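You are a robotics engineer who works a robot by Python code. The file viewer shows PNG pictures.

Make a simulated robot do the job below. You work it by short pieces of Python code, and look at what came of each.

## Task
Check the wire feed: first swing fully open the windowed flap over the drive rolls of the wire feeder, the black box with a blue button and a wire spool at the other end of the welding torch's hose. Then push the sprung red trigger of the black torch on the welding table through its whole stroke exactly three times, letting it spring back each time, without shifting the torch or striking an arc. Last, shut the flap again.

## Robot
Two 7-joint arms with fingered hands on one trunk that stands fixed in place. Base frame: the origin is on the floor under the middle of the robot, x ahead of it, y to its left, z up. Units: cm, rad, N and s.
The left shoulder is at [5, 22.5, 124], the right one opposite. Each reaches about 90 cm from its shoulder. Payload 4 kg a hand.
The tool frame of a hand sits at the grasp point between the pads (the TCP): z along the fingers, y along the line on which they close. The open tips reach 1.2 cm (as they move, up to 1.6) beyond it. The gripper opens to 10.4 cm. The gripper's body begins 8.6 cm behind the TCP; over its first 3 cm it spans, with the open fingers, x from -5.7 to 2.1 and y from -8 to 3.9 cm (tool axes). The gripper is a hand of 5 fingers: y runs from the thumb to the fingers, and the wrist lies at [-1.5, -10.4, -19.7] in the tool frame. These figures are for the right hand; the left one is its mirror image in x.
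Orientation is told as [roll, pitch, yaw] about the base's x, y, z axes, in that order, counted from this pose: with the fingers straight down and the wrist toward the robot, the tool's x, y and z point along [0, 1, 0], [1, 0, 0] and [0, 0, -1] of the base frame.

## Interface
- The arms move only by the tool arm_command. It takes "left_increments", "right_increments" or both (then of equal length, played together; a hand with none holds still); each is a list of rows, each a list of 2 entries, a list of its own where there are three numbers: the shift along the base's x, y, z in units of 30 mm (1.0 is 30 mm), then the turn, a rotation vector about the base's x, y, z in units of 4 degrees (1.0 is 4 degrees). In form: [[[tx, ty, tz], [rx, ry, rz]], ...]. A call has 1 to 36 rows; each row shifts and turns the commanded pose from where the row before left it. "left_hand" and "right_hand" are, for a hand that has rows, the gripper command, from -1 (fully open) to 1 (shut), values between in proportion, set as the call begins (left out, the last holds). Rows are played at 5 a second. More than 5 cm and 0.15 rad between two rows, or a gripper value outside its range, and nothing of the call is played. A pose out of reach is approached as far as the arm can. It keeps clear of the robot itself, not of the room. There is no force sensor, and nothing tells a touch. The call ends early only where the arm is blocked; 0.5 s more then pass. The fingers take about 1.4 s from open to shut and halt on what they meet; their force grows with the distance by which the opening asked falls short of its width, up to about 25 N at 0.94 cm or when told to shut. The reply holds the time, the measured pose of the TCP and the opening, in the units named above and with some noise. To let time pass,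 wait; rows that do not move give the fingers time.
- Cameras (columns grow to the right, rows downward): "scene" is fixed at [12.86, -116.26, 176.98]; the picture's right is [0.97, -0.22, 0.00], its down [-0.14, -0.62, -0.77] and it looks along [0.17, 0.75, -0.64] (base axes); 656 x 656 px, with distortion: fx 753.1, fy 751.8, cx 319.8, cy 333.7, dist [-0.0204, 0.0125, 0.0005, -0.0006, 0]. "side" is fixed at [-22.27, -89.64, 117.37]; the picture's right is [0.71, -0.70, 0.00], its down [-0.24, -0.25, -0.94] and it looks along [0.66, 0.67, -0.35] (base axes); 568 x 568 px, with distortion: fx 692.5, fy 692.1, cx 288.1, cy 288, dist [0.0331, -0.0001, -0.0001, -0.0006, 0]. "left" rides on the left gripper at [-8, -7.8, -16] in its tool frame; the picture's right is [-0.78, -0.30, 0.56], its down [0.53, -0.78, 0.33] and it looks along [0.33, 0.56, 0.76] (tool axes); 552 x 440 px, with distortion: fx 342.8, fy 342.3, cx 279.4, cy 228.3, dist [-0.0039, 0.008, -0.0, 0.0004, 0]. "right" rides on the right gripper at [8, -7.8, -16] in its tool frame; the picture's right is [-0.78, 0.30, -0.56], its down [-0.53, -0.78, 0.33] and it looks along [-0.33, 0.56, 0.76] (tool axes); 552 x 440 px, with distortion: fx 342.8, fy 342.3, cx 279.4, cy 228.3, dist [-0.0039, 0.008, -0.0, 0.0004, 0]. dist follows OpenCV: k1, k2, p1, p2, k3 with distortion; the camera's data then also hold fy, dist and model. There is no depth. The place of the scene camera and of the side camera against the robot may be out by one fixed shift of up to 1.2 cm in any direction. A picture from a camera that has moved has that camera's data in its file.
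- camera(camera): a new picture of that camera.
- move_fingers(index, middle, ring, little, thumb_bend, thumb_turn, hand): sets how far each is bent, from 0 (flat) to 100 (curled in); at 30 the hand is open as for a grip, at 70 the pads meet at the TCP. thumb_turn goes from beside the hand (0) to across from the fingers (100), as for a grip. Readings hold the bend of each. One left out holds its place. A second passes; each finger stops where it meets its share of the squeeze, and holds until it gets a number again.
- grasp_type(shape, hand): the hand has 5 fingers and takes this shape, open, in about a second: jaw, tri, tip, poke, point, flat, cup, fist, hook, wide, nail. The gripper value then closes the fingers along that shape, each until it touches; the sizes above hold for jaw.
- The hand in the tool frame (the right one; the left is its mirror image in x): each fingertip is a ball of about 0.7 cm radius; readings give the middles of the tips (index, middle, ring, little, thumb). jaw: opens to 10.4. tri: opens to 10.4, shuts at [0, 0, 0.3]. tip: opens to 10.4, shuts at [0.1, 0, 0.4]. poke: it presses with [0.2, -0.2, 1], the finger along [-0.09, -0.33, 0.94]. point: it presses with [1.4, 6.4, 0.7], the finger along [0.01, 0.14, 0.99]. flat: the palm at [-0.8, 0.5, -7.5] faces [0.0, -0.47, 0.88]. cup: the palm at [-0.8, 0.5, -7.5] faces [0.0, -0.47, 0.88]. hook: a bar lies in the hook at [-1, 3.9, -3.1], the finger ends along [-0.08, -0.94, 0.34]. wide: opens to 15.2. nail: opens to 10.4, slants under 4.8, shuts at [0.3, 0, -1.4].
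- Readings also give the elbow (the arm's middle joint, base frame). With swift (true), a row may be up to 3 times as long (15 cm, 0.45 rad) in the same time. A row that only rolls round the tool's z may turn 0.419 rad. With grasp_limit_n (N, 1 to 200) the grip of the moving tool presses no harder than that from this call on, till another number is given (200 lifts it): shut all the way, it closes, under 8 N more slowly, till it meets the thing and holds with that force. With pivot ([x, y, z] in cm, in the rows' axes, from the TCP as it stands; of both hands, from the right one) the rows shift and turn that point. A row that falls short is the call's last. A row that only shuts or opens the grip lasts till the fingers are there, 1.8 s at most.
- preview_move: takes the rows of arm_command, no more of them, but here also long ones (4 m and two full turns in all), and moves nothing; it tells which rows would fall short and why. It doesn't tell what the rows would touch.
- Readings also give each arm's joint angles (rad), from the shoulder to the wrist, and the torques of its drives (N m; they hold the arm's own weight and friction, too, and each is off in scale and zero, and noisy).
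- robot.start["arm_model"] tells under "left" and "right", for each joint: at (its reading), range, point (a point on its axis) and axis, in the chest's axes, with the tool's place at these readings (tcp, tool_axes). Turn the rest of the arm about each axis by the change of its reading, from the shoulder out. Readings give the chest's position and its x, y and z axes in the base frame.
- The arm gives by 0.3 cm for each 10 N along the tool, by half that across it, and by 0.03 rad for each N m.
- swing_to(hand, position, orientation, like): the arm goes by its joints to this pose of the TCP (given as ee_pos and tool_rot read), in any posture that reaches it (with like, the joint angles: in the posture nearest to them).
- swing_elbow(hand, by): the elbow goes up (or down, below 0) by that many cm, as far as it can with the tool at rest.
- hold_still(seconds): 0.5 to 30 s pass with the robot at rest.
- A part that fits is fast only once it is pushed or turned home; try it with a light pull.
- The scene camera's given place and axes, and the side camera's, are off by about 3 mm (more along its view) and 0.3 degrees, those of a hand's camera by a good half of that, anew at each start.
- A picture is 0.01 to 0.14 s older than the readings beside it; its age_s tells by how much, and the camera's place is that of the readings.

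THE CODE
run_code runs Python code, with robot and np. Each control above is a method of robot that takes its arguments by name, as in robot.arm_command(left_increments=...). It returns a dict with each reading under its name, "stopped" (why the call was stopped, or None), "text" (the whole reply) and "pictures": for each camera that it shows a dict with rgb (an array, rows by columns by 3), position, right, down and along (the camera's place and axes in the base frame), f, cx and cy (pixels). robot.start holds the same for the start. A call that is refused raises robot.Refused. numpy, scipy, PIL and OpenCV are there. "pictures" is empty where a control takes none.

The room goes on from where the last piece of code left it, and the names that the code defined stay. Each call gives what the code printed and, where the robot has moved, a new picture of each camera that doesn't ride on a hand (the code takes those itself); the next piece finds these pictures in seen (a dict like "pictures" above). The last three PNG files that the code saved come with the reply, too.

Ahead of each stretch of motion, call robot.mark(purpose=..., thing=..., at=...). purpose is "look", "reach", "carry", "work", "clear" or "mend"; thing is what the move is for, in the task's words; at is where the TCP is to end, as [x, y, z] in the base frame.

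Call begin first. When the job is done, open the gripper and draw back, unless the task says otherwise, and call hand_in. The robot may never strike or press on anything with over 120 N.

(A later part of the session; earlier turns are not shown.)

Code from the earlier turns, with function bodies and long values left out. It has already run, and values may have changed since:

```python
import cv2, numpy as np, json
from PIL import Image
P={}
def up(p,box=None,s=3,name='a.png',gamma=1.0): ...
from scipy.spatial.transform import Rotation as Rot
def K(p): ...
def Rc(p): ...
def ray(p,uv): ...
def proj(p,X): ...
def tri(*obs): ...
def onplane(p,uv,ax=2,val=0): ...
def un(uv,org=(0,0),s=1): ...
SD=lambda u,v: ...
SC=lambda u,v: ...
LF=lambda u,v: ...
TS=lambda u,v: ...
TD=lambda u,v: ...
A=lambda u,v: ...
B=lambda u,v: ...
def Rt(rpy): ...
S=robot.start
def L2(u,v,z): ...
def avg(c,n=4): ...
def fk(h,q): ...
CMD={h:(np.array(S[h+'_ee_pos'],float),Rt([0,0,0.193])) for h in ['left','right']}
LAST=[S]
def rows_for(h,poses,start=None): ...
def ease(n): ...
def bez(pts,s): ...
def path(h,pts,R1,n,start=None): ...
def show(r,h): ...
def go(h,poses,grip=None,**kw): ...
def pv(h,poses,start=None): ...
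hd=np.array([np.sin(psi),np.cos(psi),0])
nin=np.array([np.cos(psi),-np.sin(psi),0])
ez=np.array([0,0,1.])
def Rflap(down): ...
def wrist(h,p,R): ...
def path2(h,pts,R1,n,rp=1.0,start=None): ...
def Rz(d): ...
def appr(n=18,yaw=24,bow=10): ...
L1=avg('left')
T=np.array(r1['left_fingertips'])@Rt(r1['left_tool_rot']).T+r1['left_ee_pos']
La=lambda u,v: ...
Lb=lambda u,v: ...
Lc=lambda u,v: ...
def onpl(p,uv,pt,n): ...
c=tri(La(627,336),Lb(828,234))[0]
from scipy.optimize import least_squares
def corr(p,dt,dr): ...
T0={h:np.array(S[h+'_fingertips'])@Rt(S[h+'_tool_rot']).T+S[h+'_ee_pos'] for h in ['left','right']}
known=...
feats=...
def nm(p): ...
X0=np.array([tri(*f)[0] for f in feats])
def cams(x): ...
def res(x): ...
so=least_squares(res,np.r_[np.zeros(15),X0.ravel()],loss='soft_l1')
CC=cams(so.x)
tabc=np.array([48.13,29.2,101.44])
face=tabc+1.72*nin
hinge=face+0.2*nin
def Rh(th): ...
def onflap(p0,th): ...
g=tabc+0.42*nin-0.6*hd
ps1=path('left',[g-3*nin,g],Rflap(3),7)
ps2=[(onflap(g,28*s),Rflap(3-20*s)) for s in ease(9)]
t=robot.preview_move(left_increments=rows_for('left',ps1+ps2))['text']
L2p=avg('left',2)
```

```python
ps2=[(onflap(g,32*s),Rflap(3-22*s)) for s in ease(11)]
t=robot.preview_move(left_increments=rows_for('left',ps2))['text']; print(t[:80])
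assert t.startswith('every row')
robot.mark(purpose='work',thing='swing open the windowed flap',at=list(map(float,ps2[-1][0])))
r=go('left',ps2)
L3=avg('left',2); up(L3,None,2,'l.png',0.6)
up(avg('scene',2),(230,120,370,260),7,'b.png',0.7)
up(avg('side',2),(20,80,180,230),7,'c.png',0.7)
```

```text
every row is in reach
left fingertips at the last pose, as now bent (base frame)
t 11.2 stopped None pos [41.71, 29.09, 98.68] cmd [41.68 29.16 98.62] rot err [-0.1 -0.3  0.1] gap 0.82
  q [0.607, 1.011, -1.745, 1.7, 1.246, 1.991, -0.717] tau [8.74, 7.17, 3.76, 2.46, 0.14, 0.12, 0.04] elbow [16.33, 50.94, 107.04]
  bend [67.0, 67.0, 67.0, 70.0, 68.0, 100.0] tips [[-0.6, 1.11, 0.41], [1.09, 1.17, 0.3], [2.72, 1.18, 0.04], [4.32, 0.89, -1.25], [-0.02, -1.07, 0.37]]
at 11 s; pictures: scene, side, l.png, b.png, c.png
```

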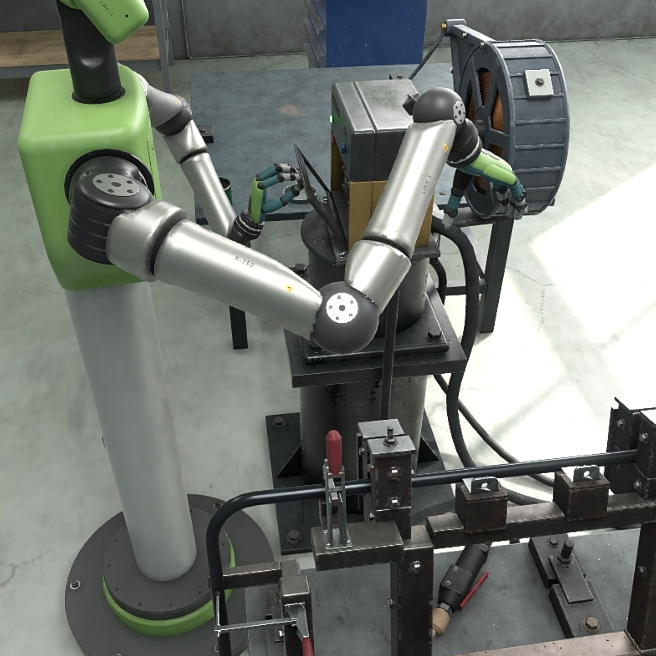

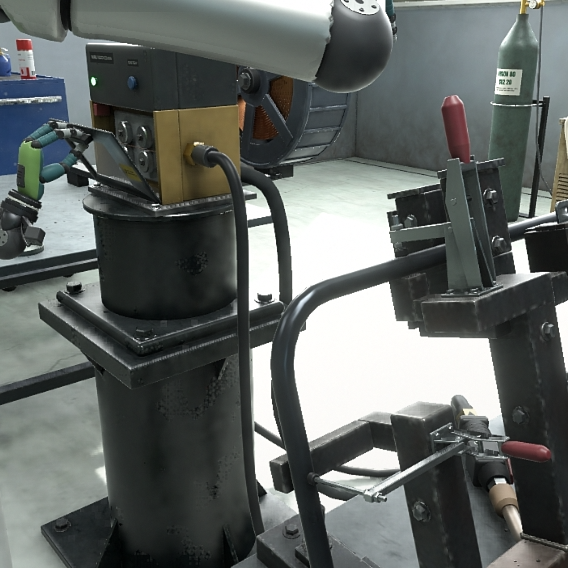

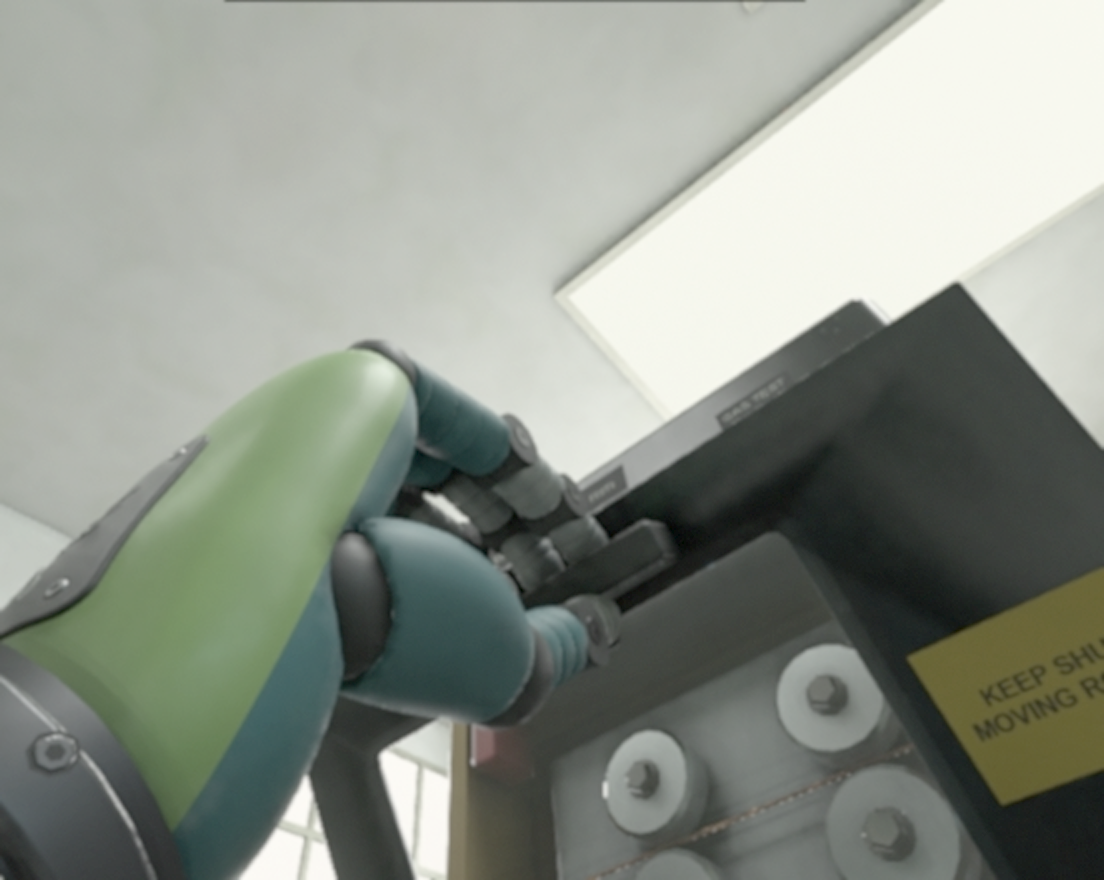

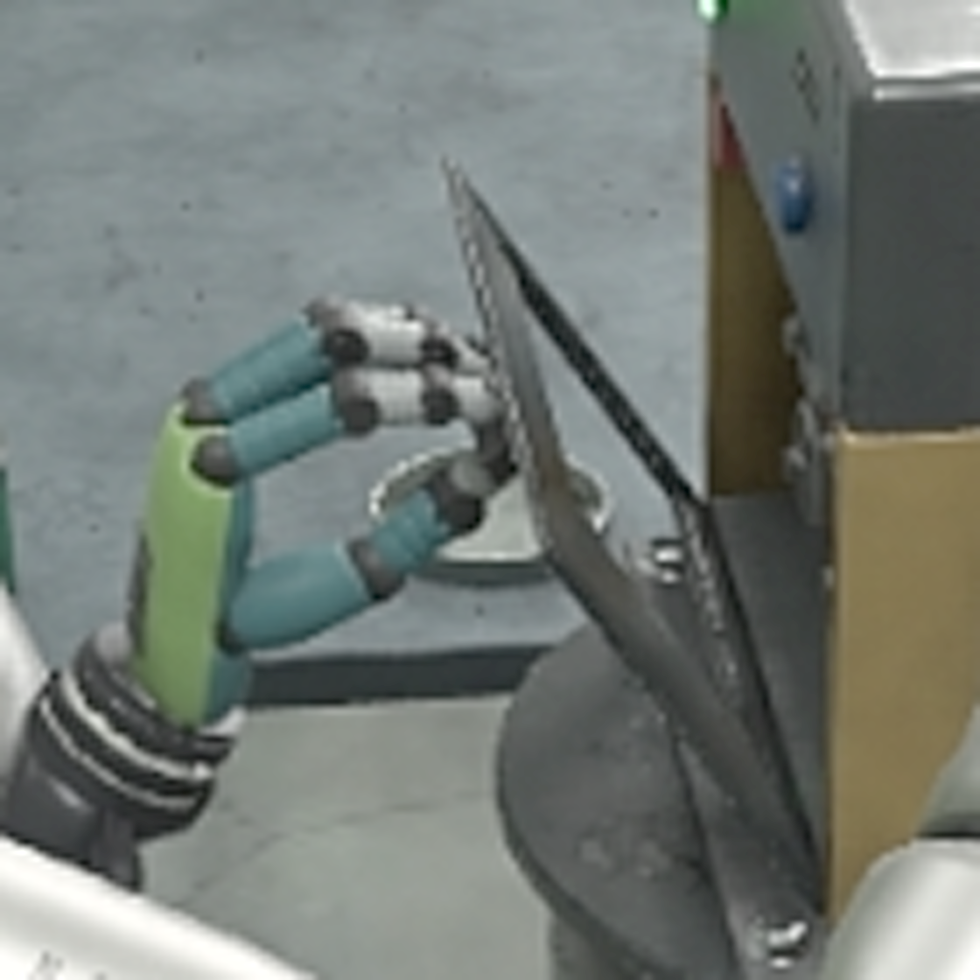

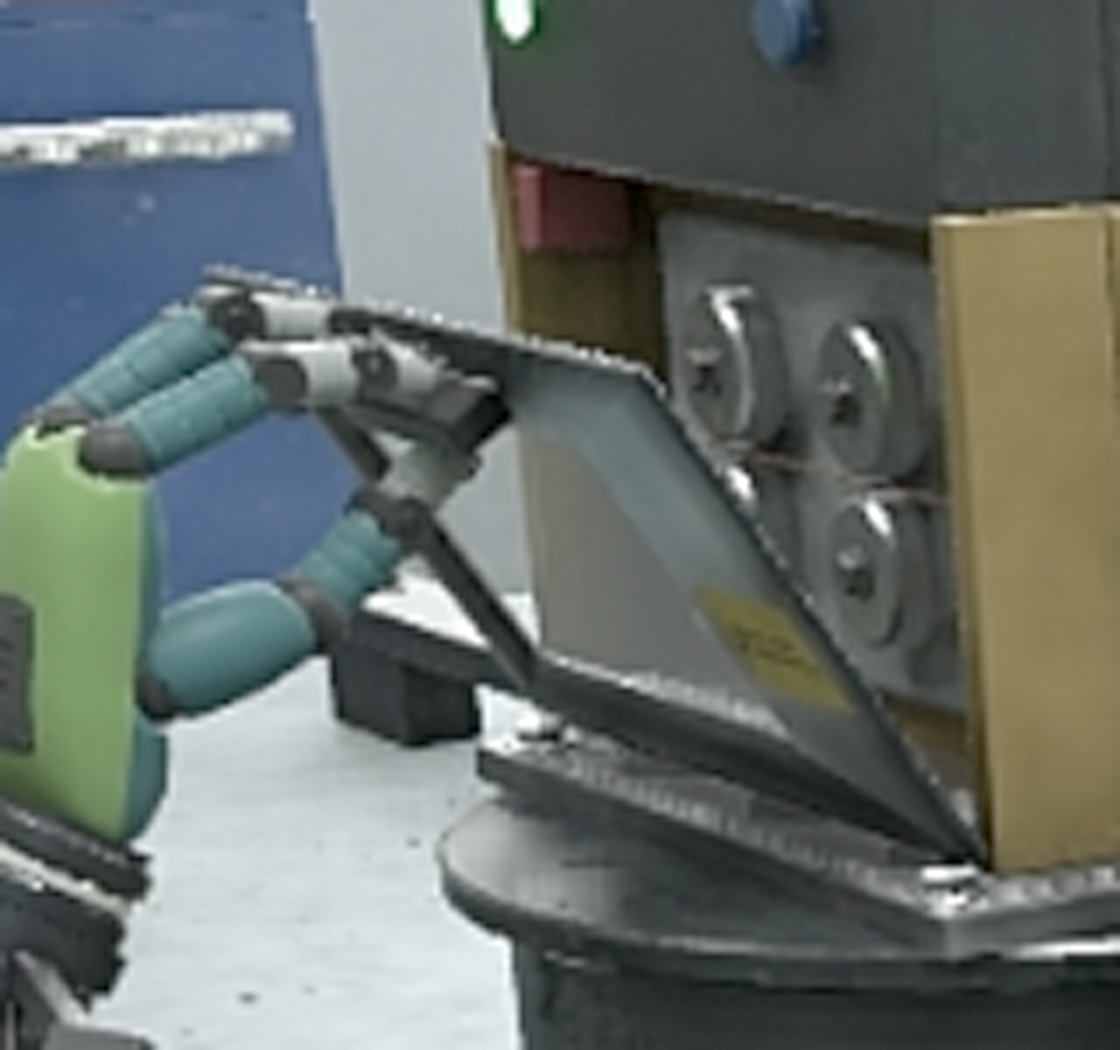

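```python
def flap_angle_overlay(th,name='b.png',sc=None,sd=None):
    sc=sc or avg('scene',2); sd=sd or avg('side',2); outs=[]
    for c,im,box,s in [('scene',sc,(230,120,370,270),6),('side',sd,(20,80,180,230),6)]:
        I=cv2.resize(im['rgb'][box[1]:box[3],box[0]:box[2]],None,fx=s,fy=s,interpolation=cv2.INTER_CUBIC); I=(255*(I/255.)**0.7).astype(np.uint8)
        for t in np.atleast_1d(th):
            for k in [-13.1,13.1]:
                p0=face+k*hd-0.7*hd; p0[2]=103.4
                uv=(proj(CC[c],onflap(p0,t))[0]-box[:2]+.5)*s-.5
                cv2.circle(I,tuple(int(round(v)) for v in uv),3,(255,0,0),-1); cv2.putText(I,str(t),(int(uv[0])-32,int(uv[1])+4),0,0.45,(255,255,0),1)
        outs.append(I)
    Image.fromarray(np.hstack(outs)).save(name)
flap_angle_overlay([0,32],'a.png')
p,R=CMD['left']
tgt=p-1.2*R[:,2]+0.3*R[:,1]
robot.mark(purpose='work',thing='swing open the windowed flap: change from the tab to its top edge',at=list(map(float,tgt)))
r=go('left',[(p,R),(p,R)]+path('left',[tgt],Rflap(-16),3),grip=0.5)
flap_angle_overlay([32,40],'b.png')
```

```text
t 13.5 stopped None pos [40.45, 29.2, 98.4] cmd [40.45 29.27 98.51] rot err [-0.2  0.   0.1] gap 2.57
  q [0.503, 1.052, -1.648, 1.761, 1.225, 1.927, -0.719] tau [8.37, 8.76, 3.71, 3.55, -0.56, 0.5, -0.04] elbow [13.89, 51.94, 107.12]
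  bend [59.0, 60.0, 60.0, 60.0, 60.0, 100.0] tips [[-0.6, 2.11, 0.45], [1.15, 1.99, 0.44], [2.68, 2.11, 0.0], [4.28, 2.24, -1.22], [-0.02, -2.09, 0.29]]
at 13 s; pictures: scene, side, a.png, b.png
```

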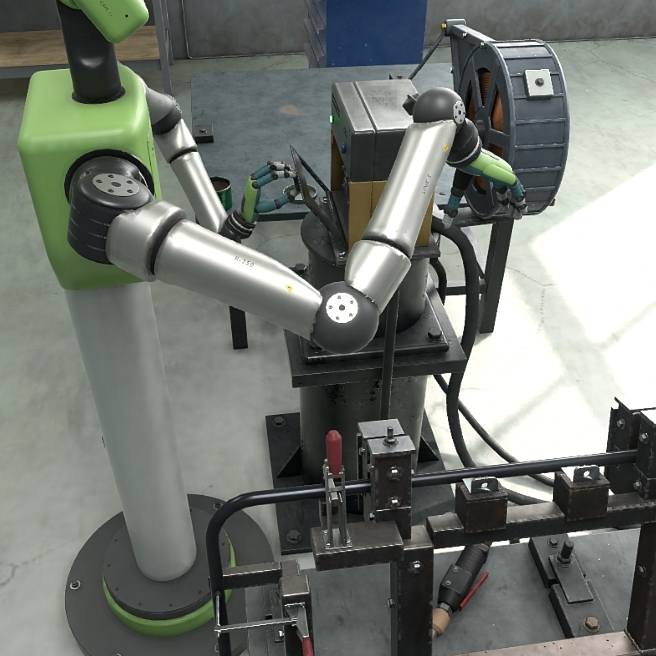

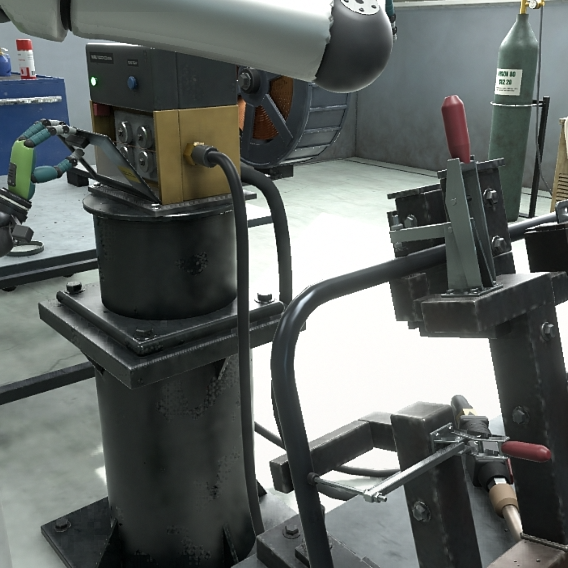

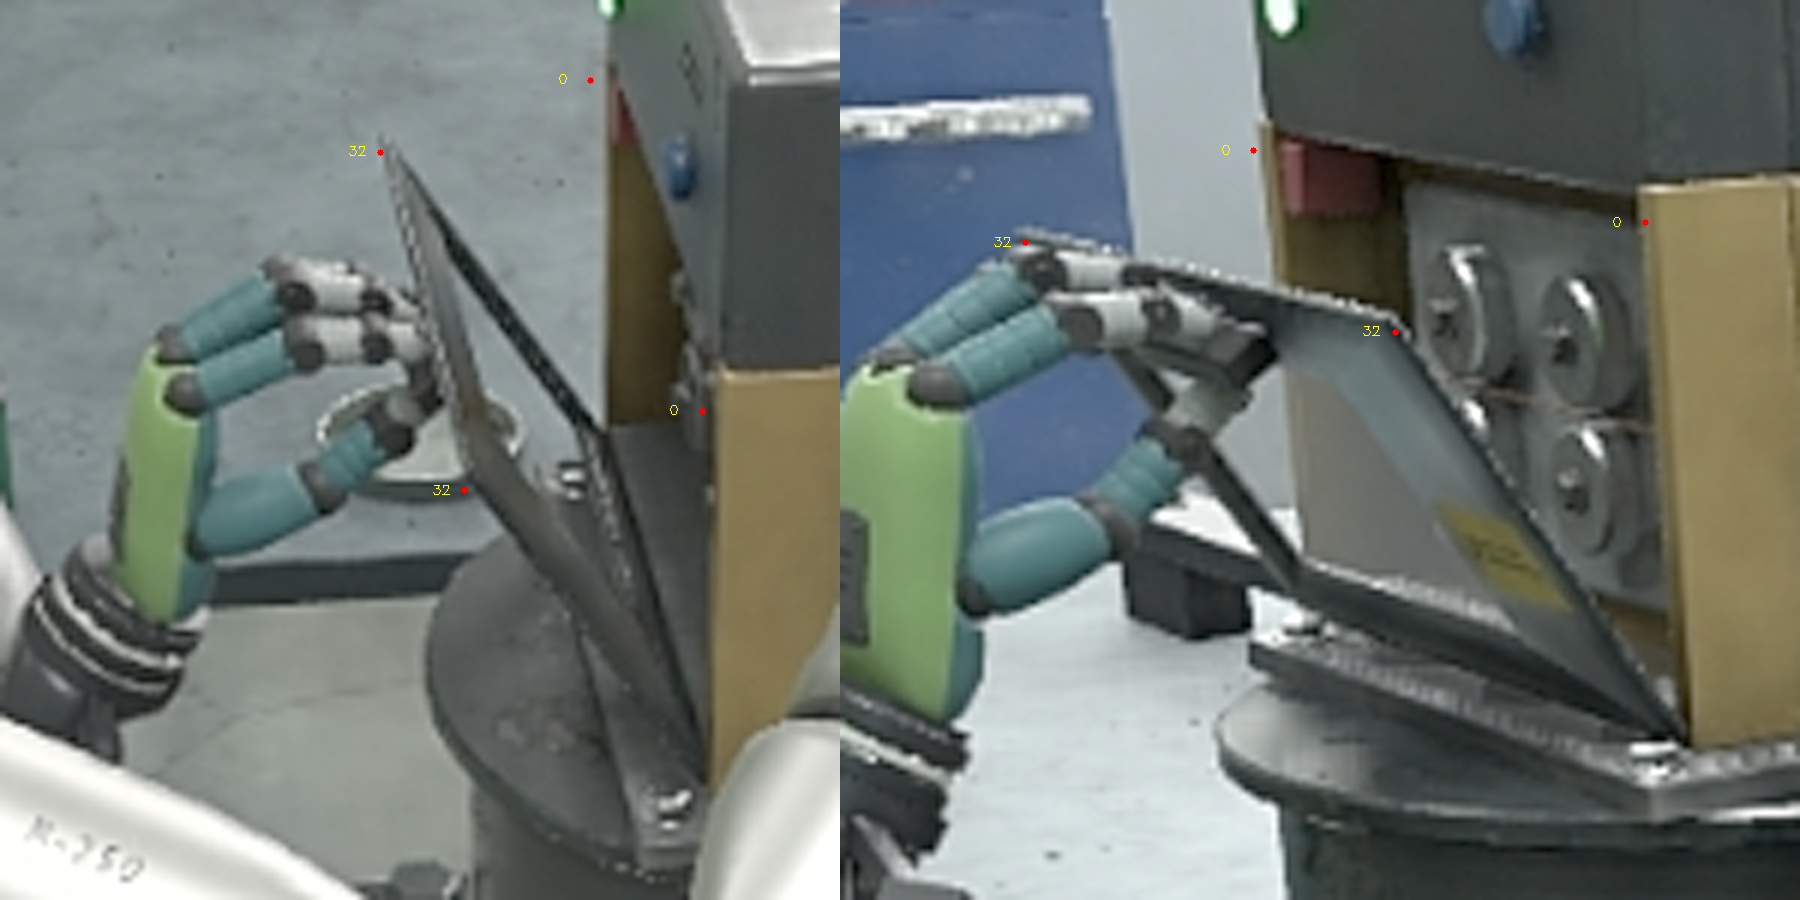

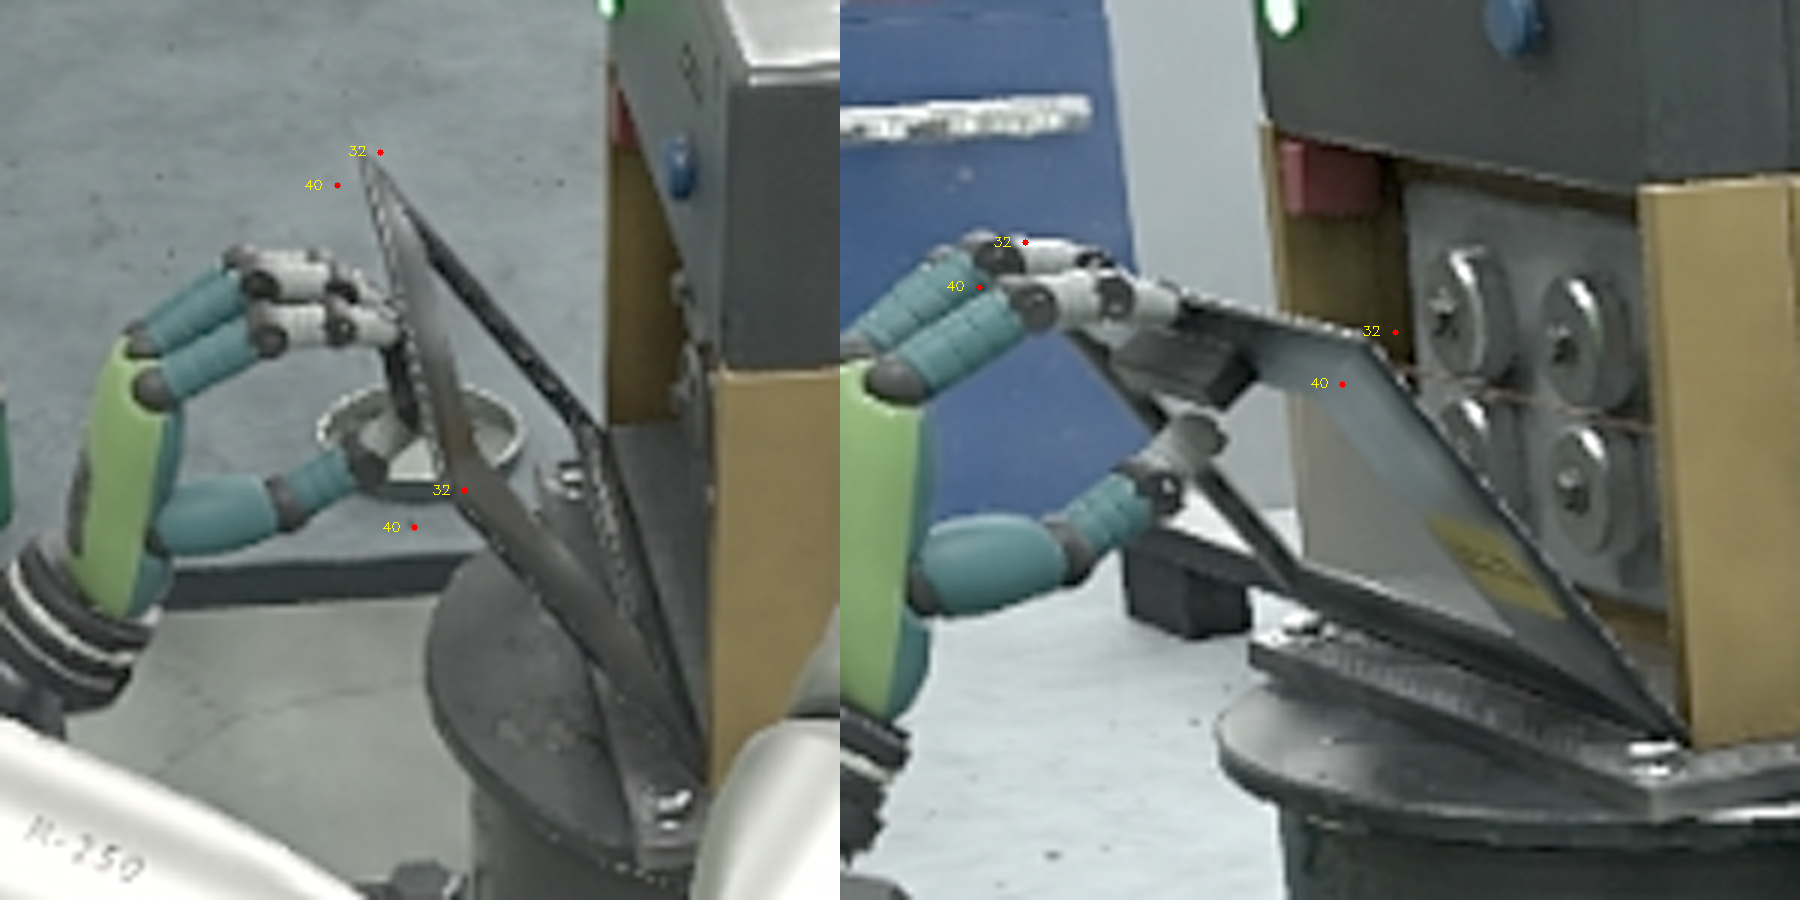

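```python
def fl(s,d,th,lat=-0.6):
    t=np.radians(th); return hinge+lat*hd+s*(-np.sin(t)*nin+np.cos(t)*ez)+d*(-np.cos(t)*nin-np.sin(t)*ez)
def toflap(X,th):
    t=np.radians(th); v=np.array(X)-hinge; return np.array([v@(-np.sin(t)*nin+np.cos(t)*ez),v@(-np.cos(t)*nin-np.sin(t)*ez),v@hd])
def tips(r,h): return np.array(r[h+'_fingertips'])@Rt(r[h+'_tool_rot']).T+r[h+'_ee_pos']
print([toflap(x,35).round(2) for x in tips(LAST[0],'left')])
print('round plate',[onplane(CC['scene'],un(uv,(230,120),7),2,86.4) for uv in [(497,760),(520,680),(540,860),(600,925)]])
th_t=np.array([0,-3.35,0.3])
def low(s):
    th=38+(92-38)*s; R=Rflap(-15+33*s)
    return fl(11.7+0.4*s,1.1+0.9*s,th)-R@th_t,R
ps=[low(0)]+[low(s) for s in ease(14)]
for p,R in ps[::2]: print(p.round(2),wrist('left',p,R).round(1))
print(CMD['left'][0])
t=robot.preview_move(left_increments=rows_for('left',ps))['text']; print(t)
```

```text
[array([15.78,  0.82, -1.26]), array([15.66,  0.87,  0.49]), array([15.92,  1.25,  2.02]), array([16.43,  2.37,  3.61]), array([11.86,  2.34, -0.7 ])]
round plate [array([41.82, 29.51, 86.4 ]), array([43.59, 34.31, 86.4 ]), array([41.93, 23.3 , 86.4 ]), array([42.98, 19.22, 86.4 ])]
[40.8  29.24 99.8 ] [24.7 32.2 84.7]
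[40.21 29.29 99.15] [23.3 32.3 84.8]
[39.39 29.36 97.9 ] [21.4 32.4 85. ]
[38.64 29.43 96.12] [19.4 32.6 85.2]
[38.22 29.46 93.99] [18.  32.7 85.2]
[38.21 29.47 91.84] [17.2 32.8 85.2]
[38.48 29.44 90.05] [17.  32.8 85.2]
[38.76 29.42 88.96] [17.  32.8 85.2]
[40.45334252 29.2693286  98.51105649]
every row is in reach
left fingertips at the last pose, as now bent (base frame): [[39.7, 28.7, 90.8], [39.8, 30.4, 90.7], [39.6, 32.0, 90.9], [38.7, 33.7, 91.5], [38.4, 29.4, 86.8]]
at 13 s; pictures: scene, side
```

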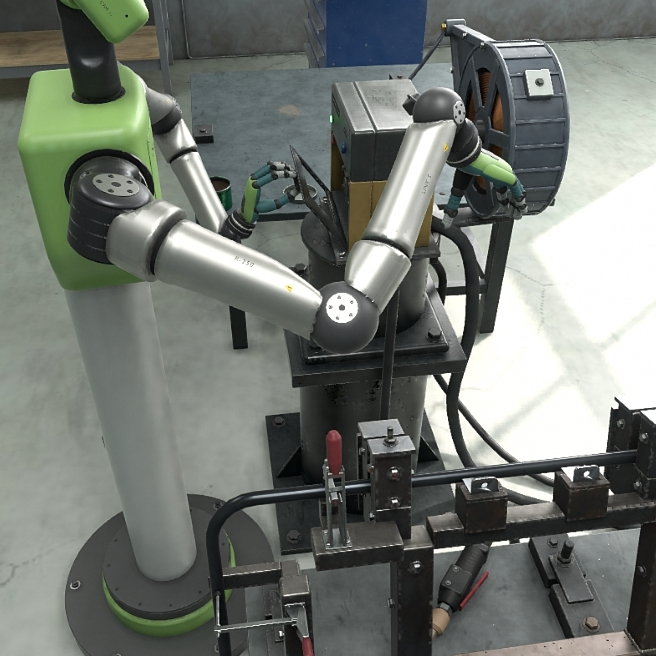

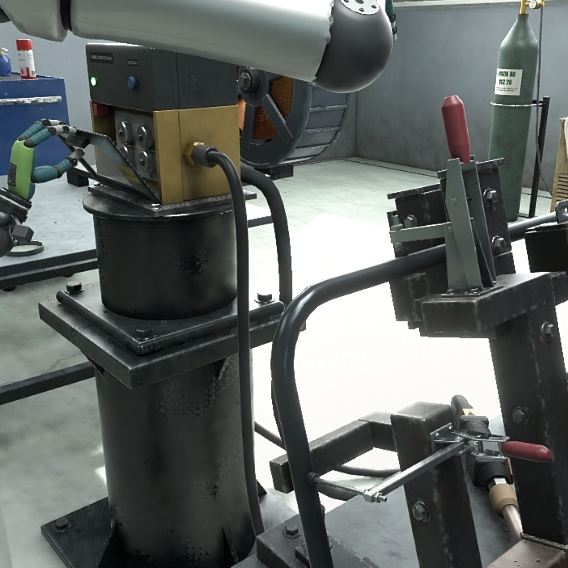

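```python
robot.mark(purpose='work',thing='swing open the windowed flap',at=list(map(float,ps[-1][0])))
r=go('left',ps,grip=0.0)
flap_angle_overlay([70,80,90,100],'b.png')
L4=avg('left',2); up(L4,None,2,'l.png',0.6)
```

```text
t 17.0 stopped None pos [38.66, 29.32, 89.47] cmd [38.76 29.42 88.96] rot err [ 0.3 -0.9  0.3] gap 5.54
  q [0.311, 1.18, -1.583, 1.943, 1.484, 1.553, -0.74] tau [1.01, 7.83, -0.48, 0.45, 1.53, -1.72, 0.29] elbow [9.79, 53.71, 109.37]
  bend [48.0, 48.0, 48.0, 49.0, 49.0, 100.0] tips [[-0.58, 3.6, 0.4], [1.11, 3.59, 0.39], [2.73, 3.61, 0.03], [4.23, 3.8, -1.36], [0.0, -3.44, 0.29]]
at 17 s; pictures: scene, side, b.png, l.png
```

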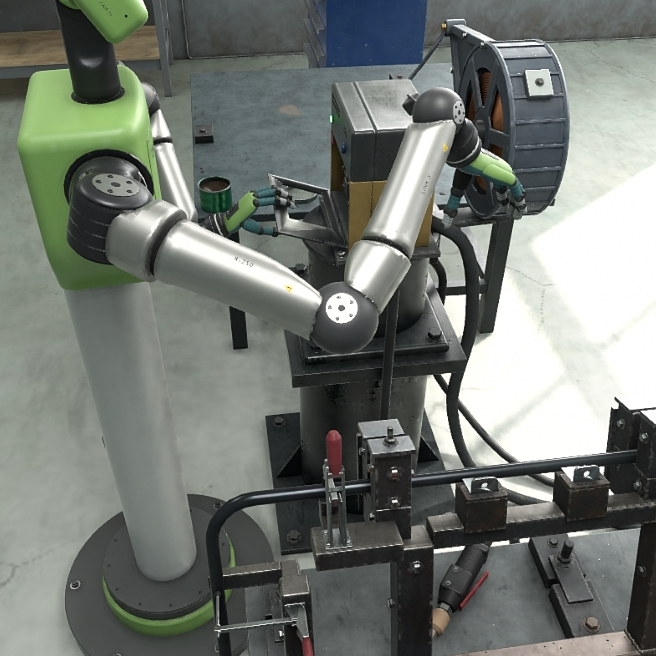

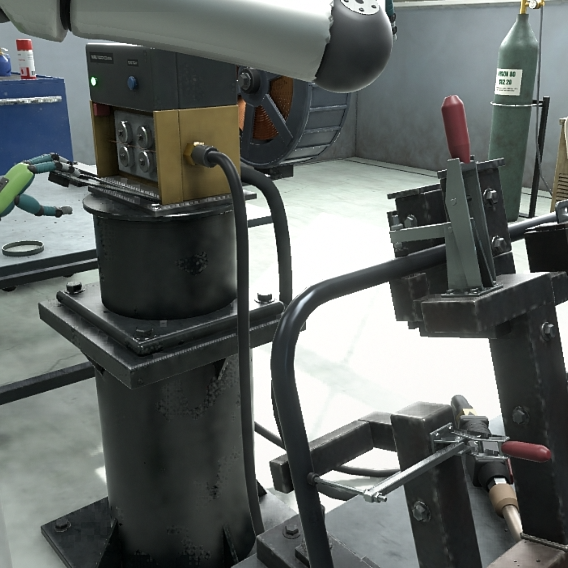

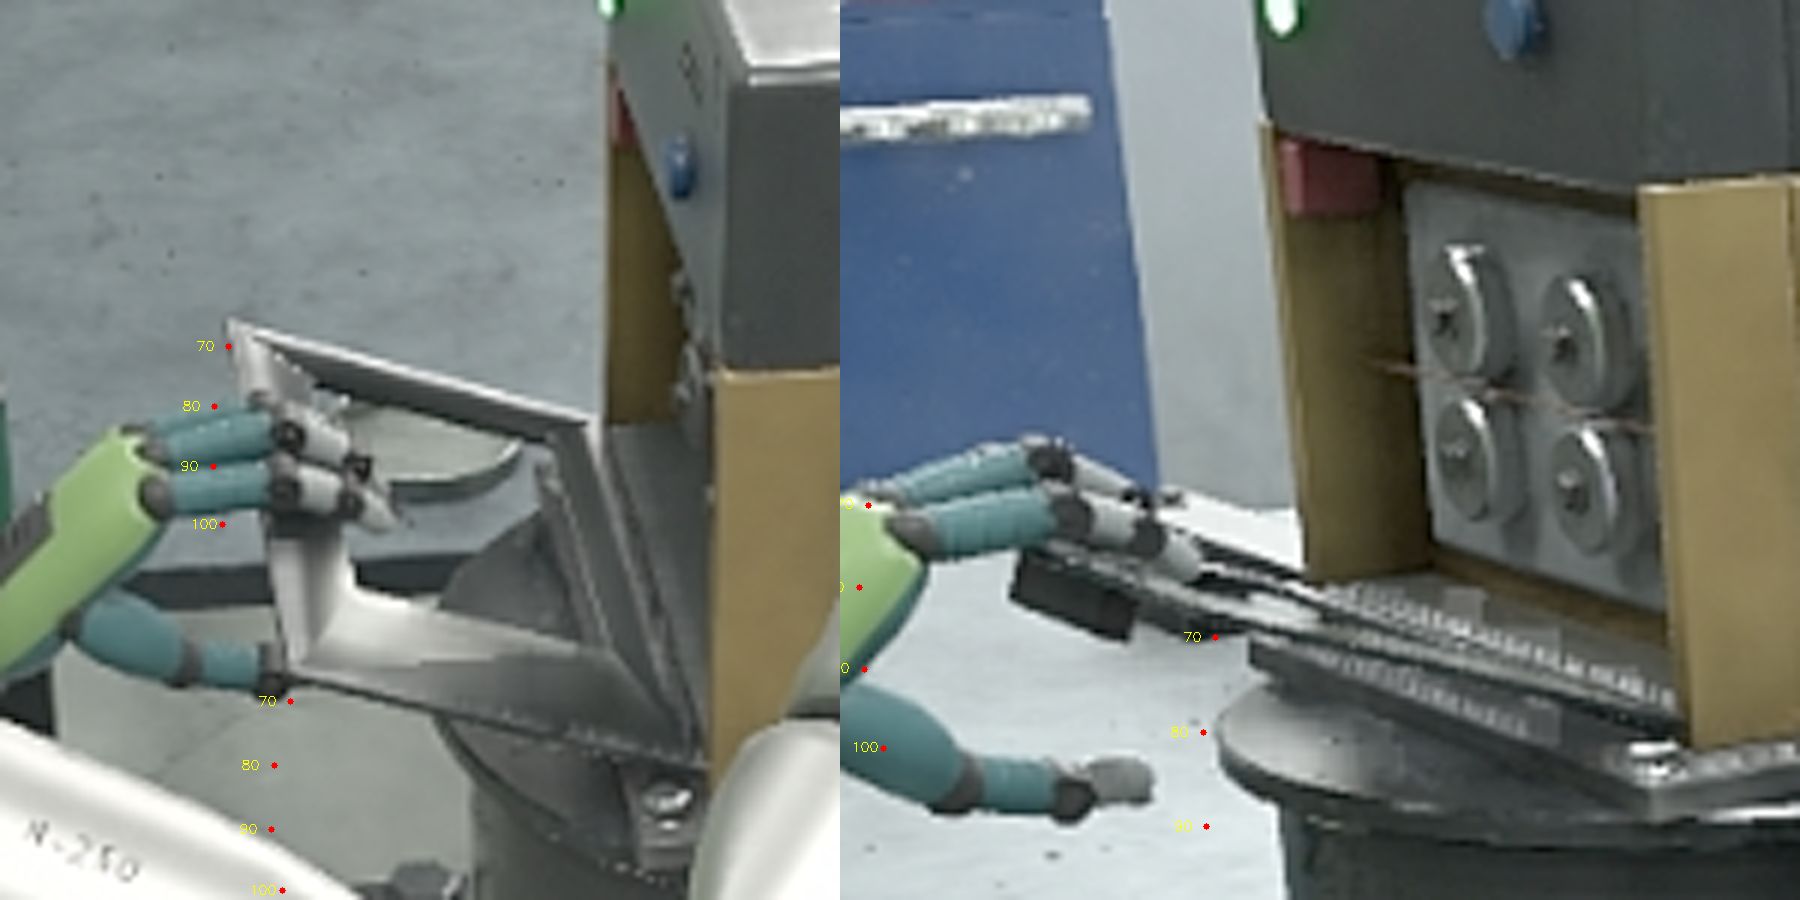

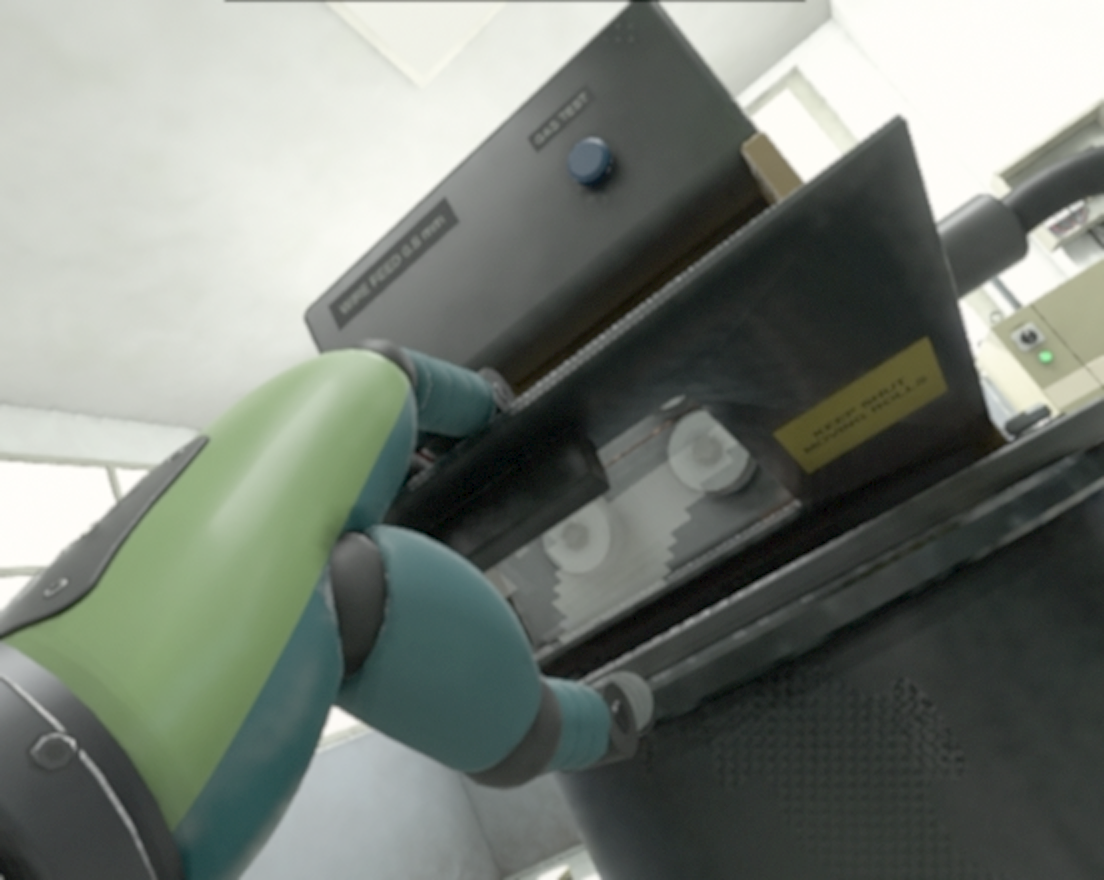

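```python
t_=np.radians(66); sd_=-np.sin(t_)*nin+np.cos(t_)*ez; dd_=-np.cos(t_)*nin-np.sin(t_)*ez
print([toflap(x,66).round(2) for x in tips(LAST[0],'left')])
p,R=CMD['left']
park=p+7.5*sd_-1.2*dd_
ps=path('left',[p-2.6*dd_,p+3*sd_-2.2*dd_,park],Rflap(8),8)
for q,Q in ps: print(toflap(q+Q@[0,3.6,0.4],66).round(1),toflap(q+Q@[0,-3.44,0.3],66).round(1),wrist('left',q,Q).round(1))
t=robot.preview_move(left_increments=rows_for('left',ps))['text']; print(t[:80])
assert t.startswith('every row')
robot.mark(purpose='clear',thing='windowed flap',at=list(map(float,park)))
r=go('left',ps)
flap_angle_overlay([60,65,70],'b.png')
L5=avg('left',2); up(L5,None,2,'l.png',0.6)
```

```text
[array([10.97, -0.25, -1.3 ]), array([10.99, -0.24,  0.39]), array([11.36, -0.23,  2.01]), array([12.78, -0.25,  3.5 ]), array([10.24,  6.75, -0.69])]
[10.7 -0.3 -0.6] [10.   6.7 -0.6] [17.2 32.8 85.4]
[11.1 -1.  -0.6] [10.2  6.  -0.6] [17.4 32.8 85.6]
[11.8 -1.5 -0.6] [10.8  5.4 -0.6] [17.1 32.8 85.8]
[13.  -1.8 -0.6] [11.8  5.2 -0.6] [16.4 32.9 85.9]
[14.6 -1.7 -0.6] [13.1  5.2 -0.6] [15.2 33.  85.8]
[16.3 -1.5 -0.6] [14.6  5.4 -0.6] [13.8 33.1 85.7]
[17.8 -1.2 -0.6] [16.   5.6 -0.6] [12.5 33.2 85.6]
[18.8 -1.  -0.6] [16.9  5.8 -0.6] [11.7 33.3 85.5]
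every row is in reach
left fingertips at the last pose, as now bent (base frame)
t 19.1 stopped None pos [32.48, 29.97, 93.08] cmd [32.42 29.97 93.1 ] rot err [-0.2  0.3  0.2] gap 5.17
  q [0.199, 1.22, -1.604, 1.99, 1.288, 1.765, -0.768] tau [3.49, 10.38, 2.61, 4.09, -0.83, 0.83, 0.04] elbow [7.89, 54.79, 110.21]
  bend [50.0, 50.0, 50.0, 50.0, 50.0, 100.0] tips [[-0.57, 3.32, 0.45], [1.07, 3.32, 0.44], [2.88, 3.48, -0.06], [4.19, 3.65, -1.23], [0.0, -3.44, 0.29]]
at 19 s; pictures: scene, side, b.png, l.png
```

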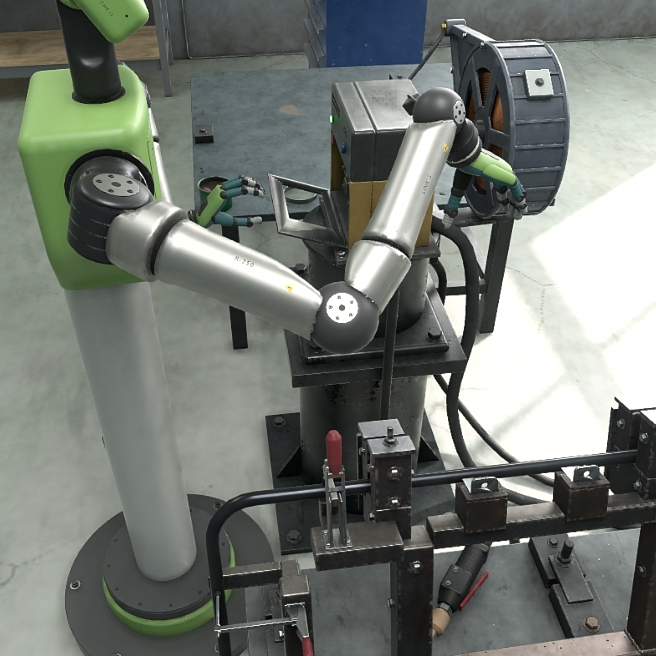

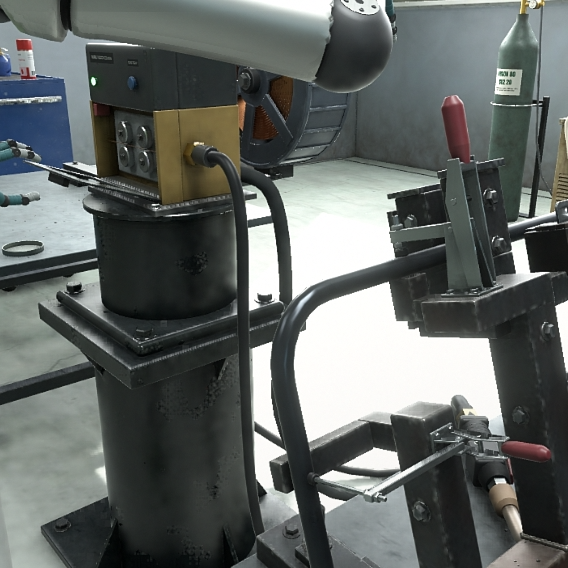

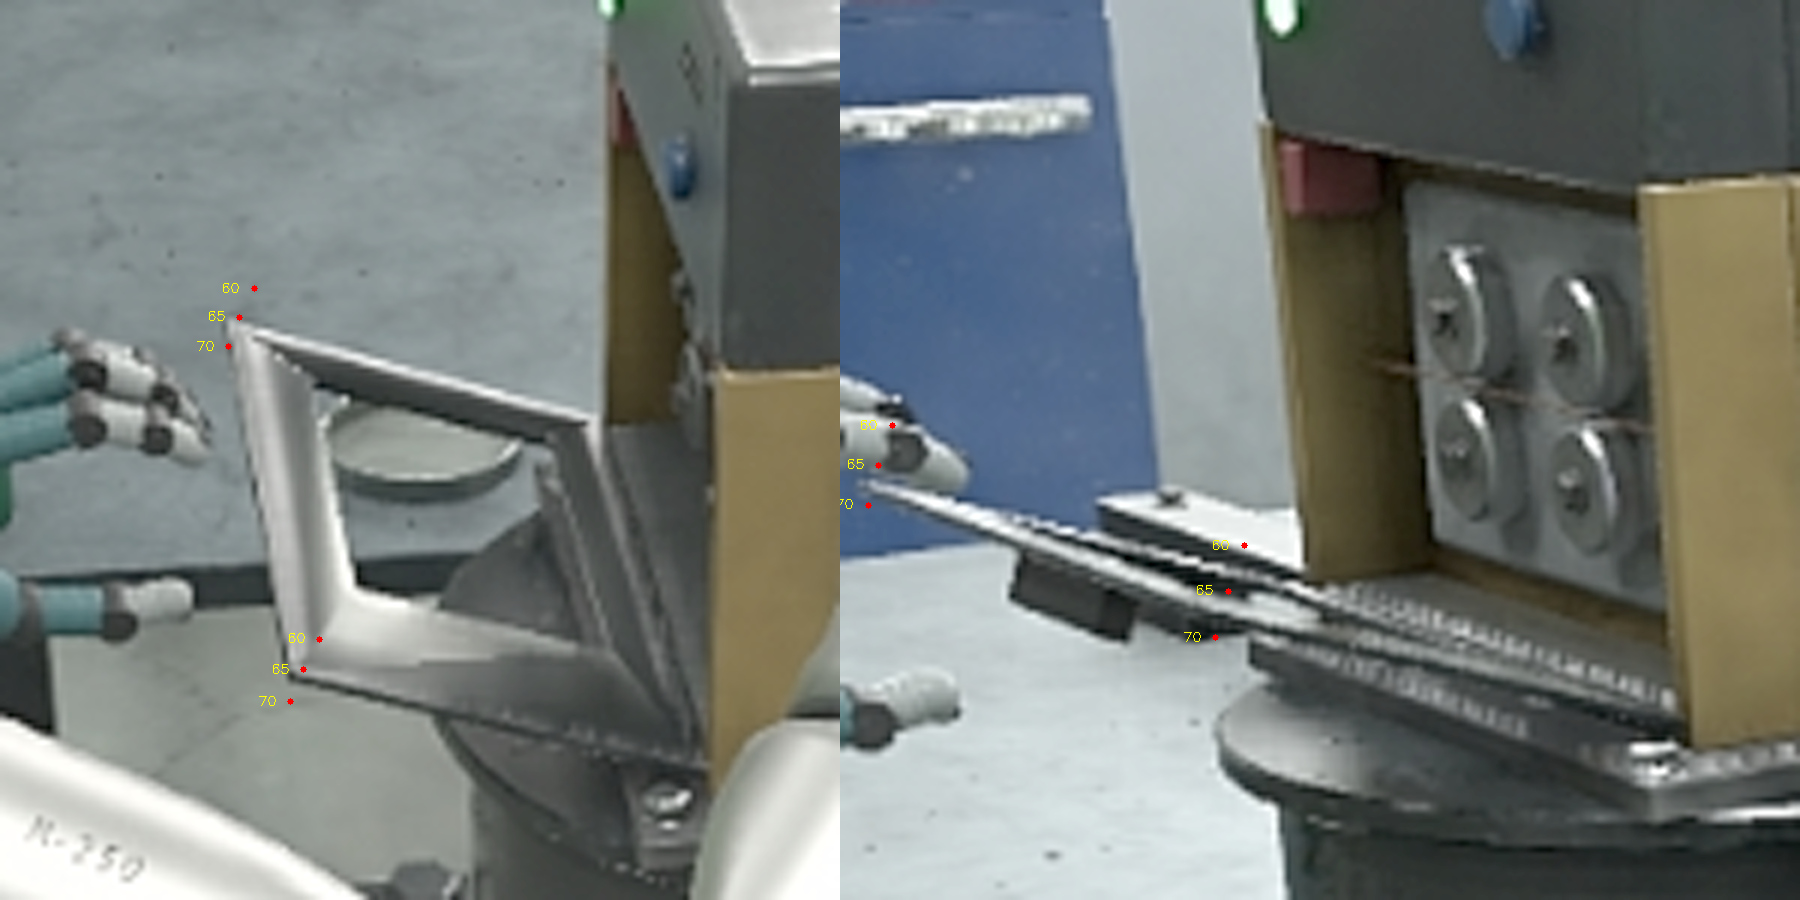

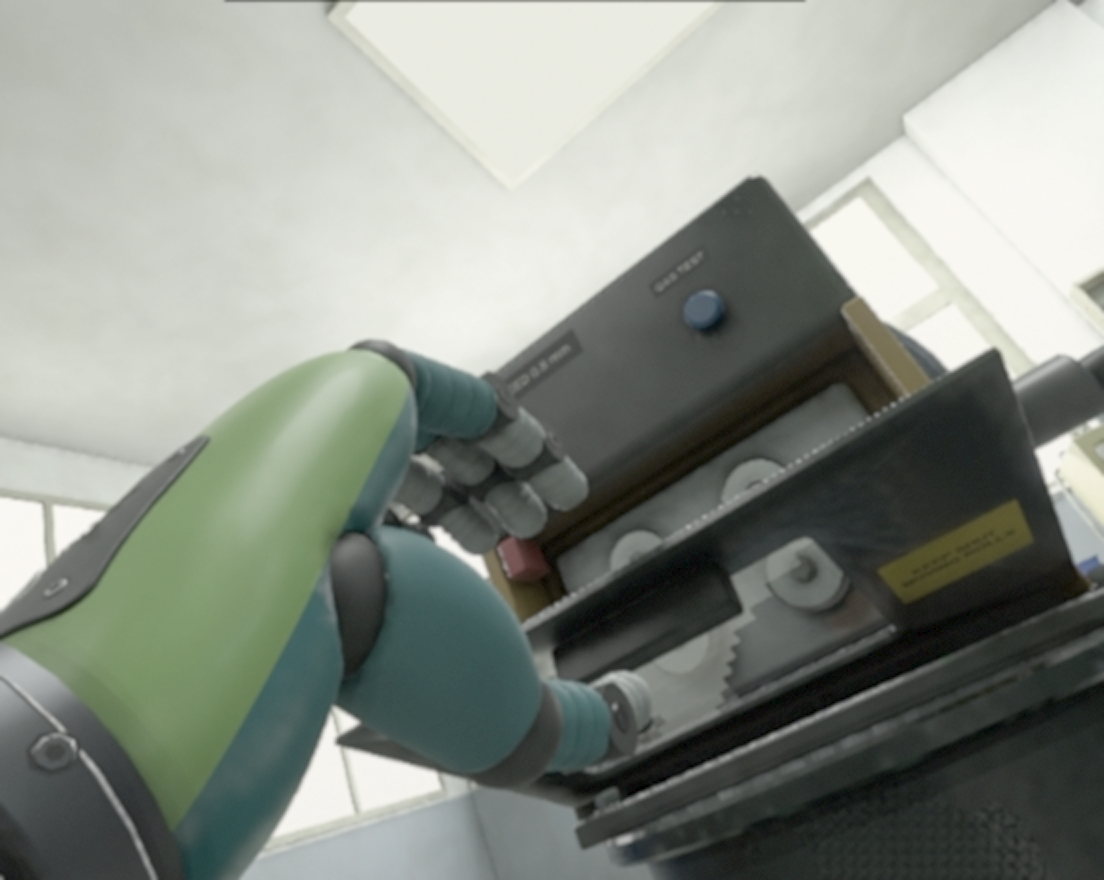

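```python
SCN=avg('scene',6);SDE=avg('side',6)
for c,p in [('scene',SCN),('side',SDE)]: CC[c]['rgb']=p['rgb']
TS=lambda u,v:(CC['scene'],un((u,v),(380,490),6))
TD=lambda u,v:(CC['side'],un((u,v),(400,370),6))
A=lambda u,v:(CC['scene'],un((u,v),(190,380),3))
B=lambda u,v:(CC['side'],un((u,v),(250,80),3))
print('trig front top',tri(TS(485,697),TD(670,635)),'bot',tri(TS(483,720),TD(672,678)))
print('block front-left top',tri(TS(367,565),TD(455,542)))
print('block front-right top',tri(TS(483,628),TD(640,538)))
print('rear flat',tri(TS(578,328),TD(368,285)),tri(TS(635,370),TD(520,290)))
for nme,uv,z in [('trig rear top',(645,492),64.7),('trig front',(485,697),64.7),('blk FL',(367,565),66.2),('blk FR',(483,628),66.2),('blk RL',(436,447),66.2),('blk RR',(550,503),66.2),('edge',(325,385),62),('edge',(890,315),62)]:
    print(nme,onplane(*TS(*uv),2,z))
print('table spatter',tri(TS(612,758),TD(637,962)))
for nme,uv in [('clamp blk',(1018,478)),('stud',(1135,490)),('bolt',(1205,728))]: print(nme,onplane(*A(*uv),2,65))
Rp=robot.start['pictures'] if 'right' in robot.start['pictures'] else None
R0p=avg('right',4); up(R0p,(100,220,420,440),4,'r.png',0.6)
up(SCN,(410,520,510,650),9,'a.png',0.6)
up(SCN,(280,230,560,520),4,'b.png',0.6)
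```

```text
trig front top (array([ 50.49, -56.17,  64.7 ]), [0.03, 0.03]) bot (array([ 50.52, -56.3 ,  63.7 ]), [0.01, 0.01])
block front-left top (array([ 48.29, -52.33,  66.1 ]), [0.1, 0.1])
block front-right top (array([ 50.55, -55.24,  66.61]), [0.03, 0.03])
rear flat (array([ 57.25, -45.17,  65.12]), [0.63, 0.63]) (array([ 57.77, -48.3 ,  66.49]), [0.12, 0.12])
trig rear top [ 57.21 -51.21  64.7 ]
trig front [ 50.49 -56.2   64.7 ]
blk FL [ 48.26 -52.51  66.2 ]
blk FR [ 50.68 -55.04  66.2 ]
blk RL [ 51.43 -49.39  66.2 ]
blk RR [ 53.9 -51.8  66.2]
edge [ 50.4  -44.15  62.  ]
edge [ 67.79 -45.62  62.  ]
table spatter (array([ 58.21, -52.14,  50.22]), [0.74, 0.74])
clamp blk [ 66.84 -46.9   65.  ]
stud [ 73.17 -49.21  65.  ]
bolt [ 69.83 -63.83  65.  ]
at 19 s; pictures: r.png, a.png, b.png
```

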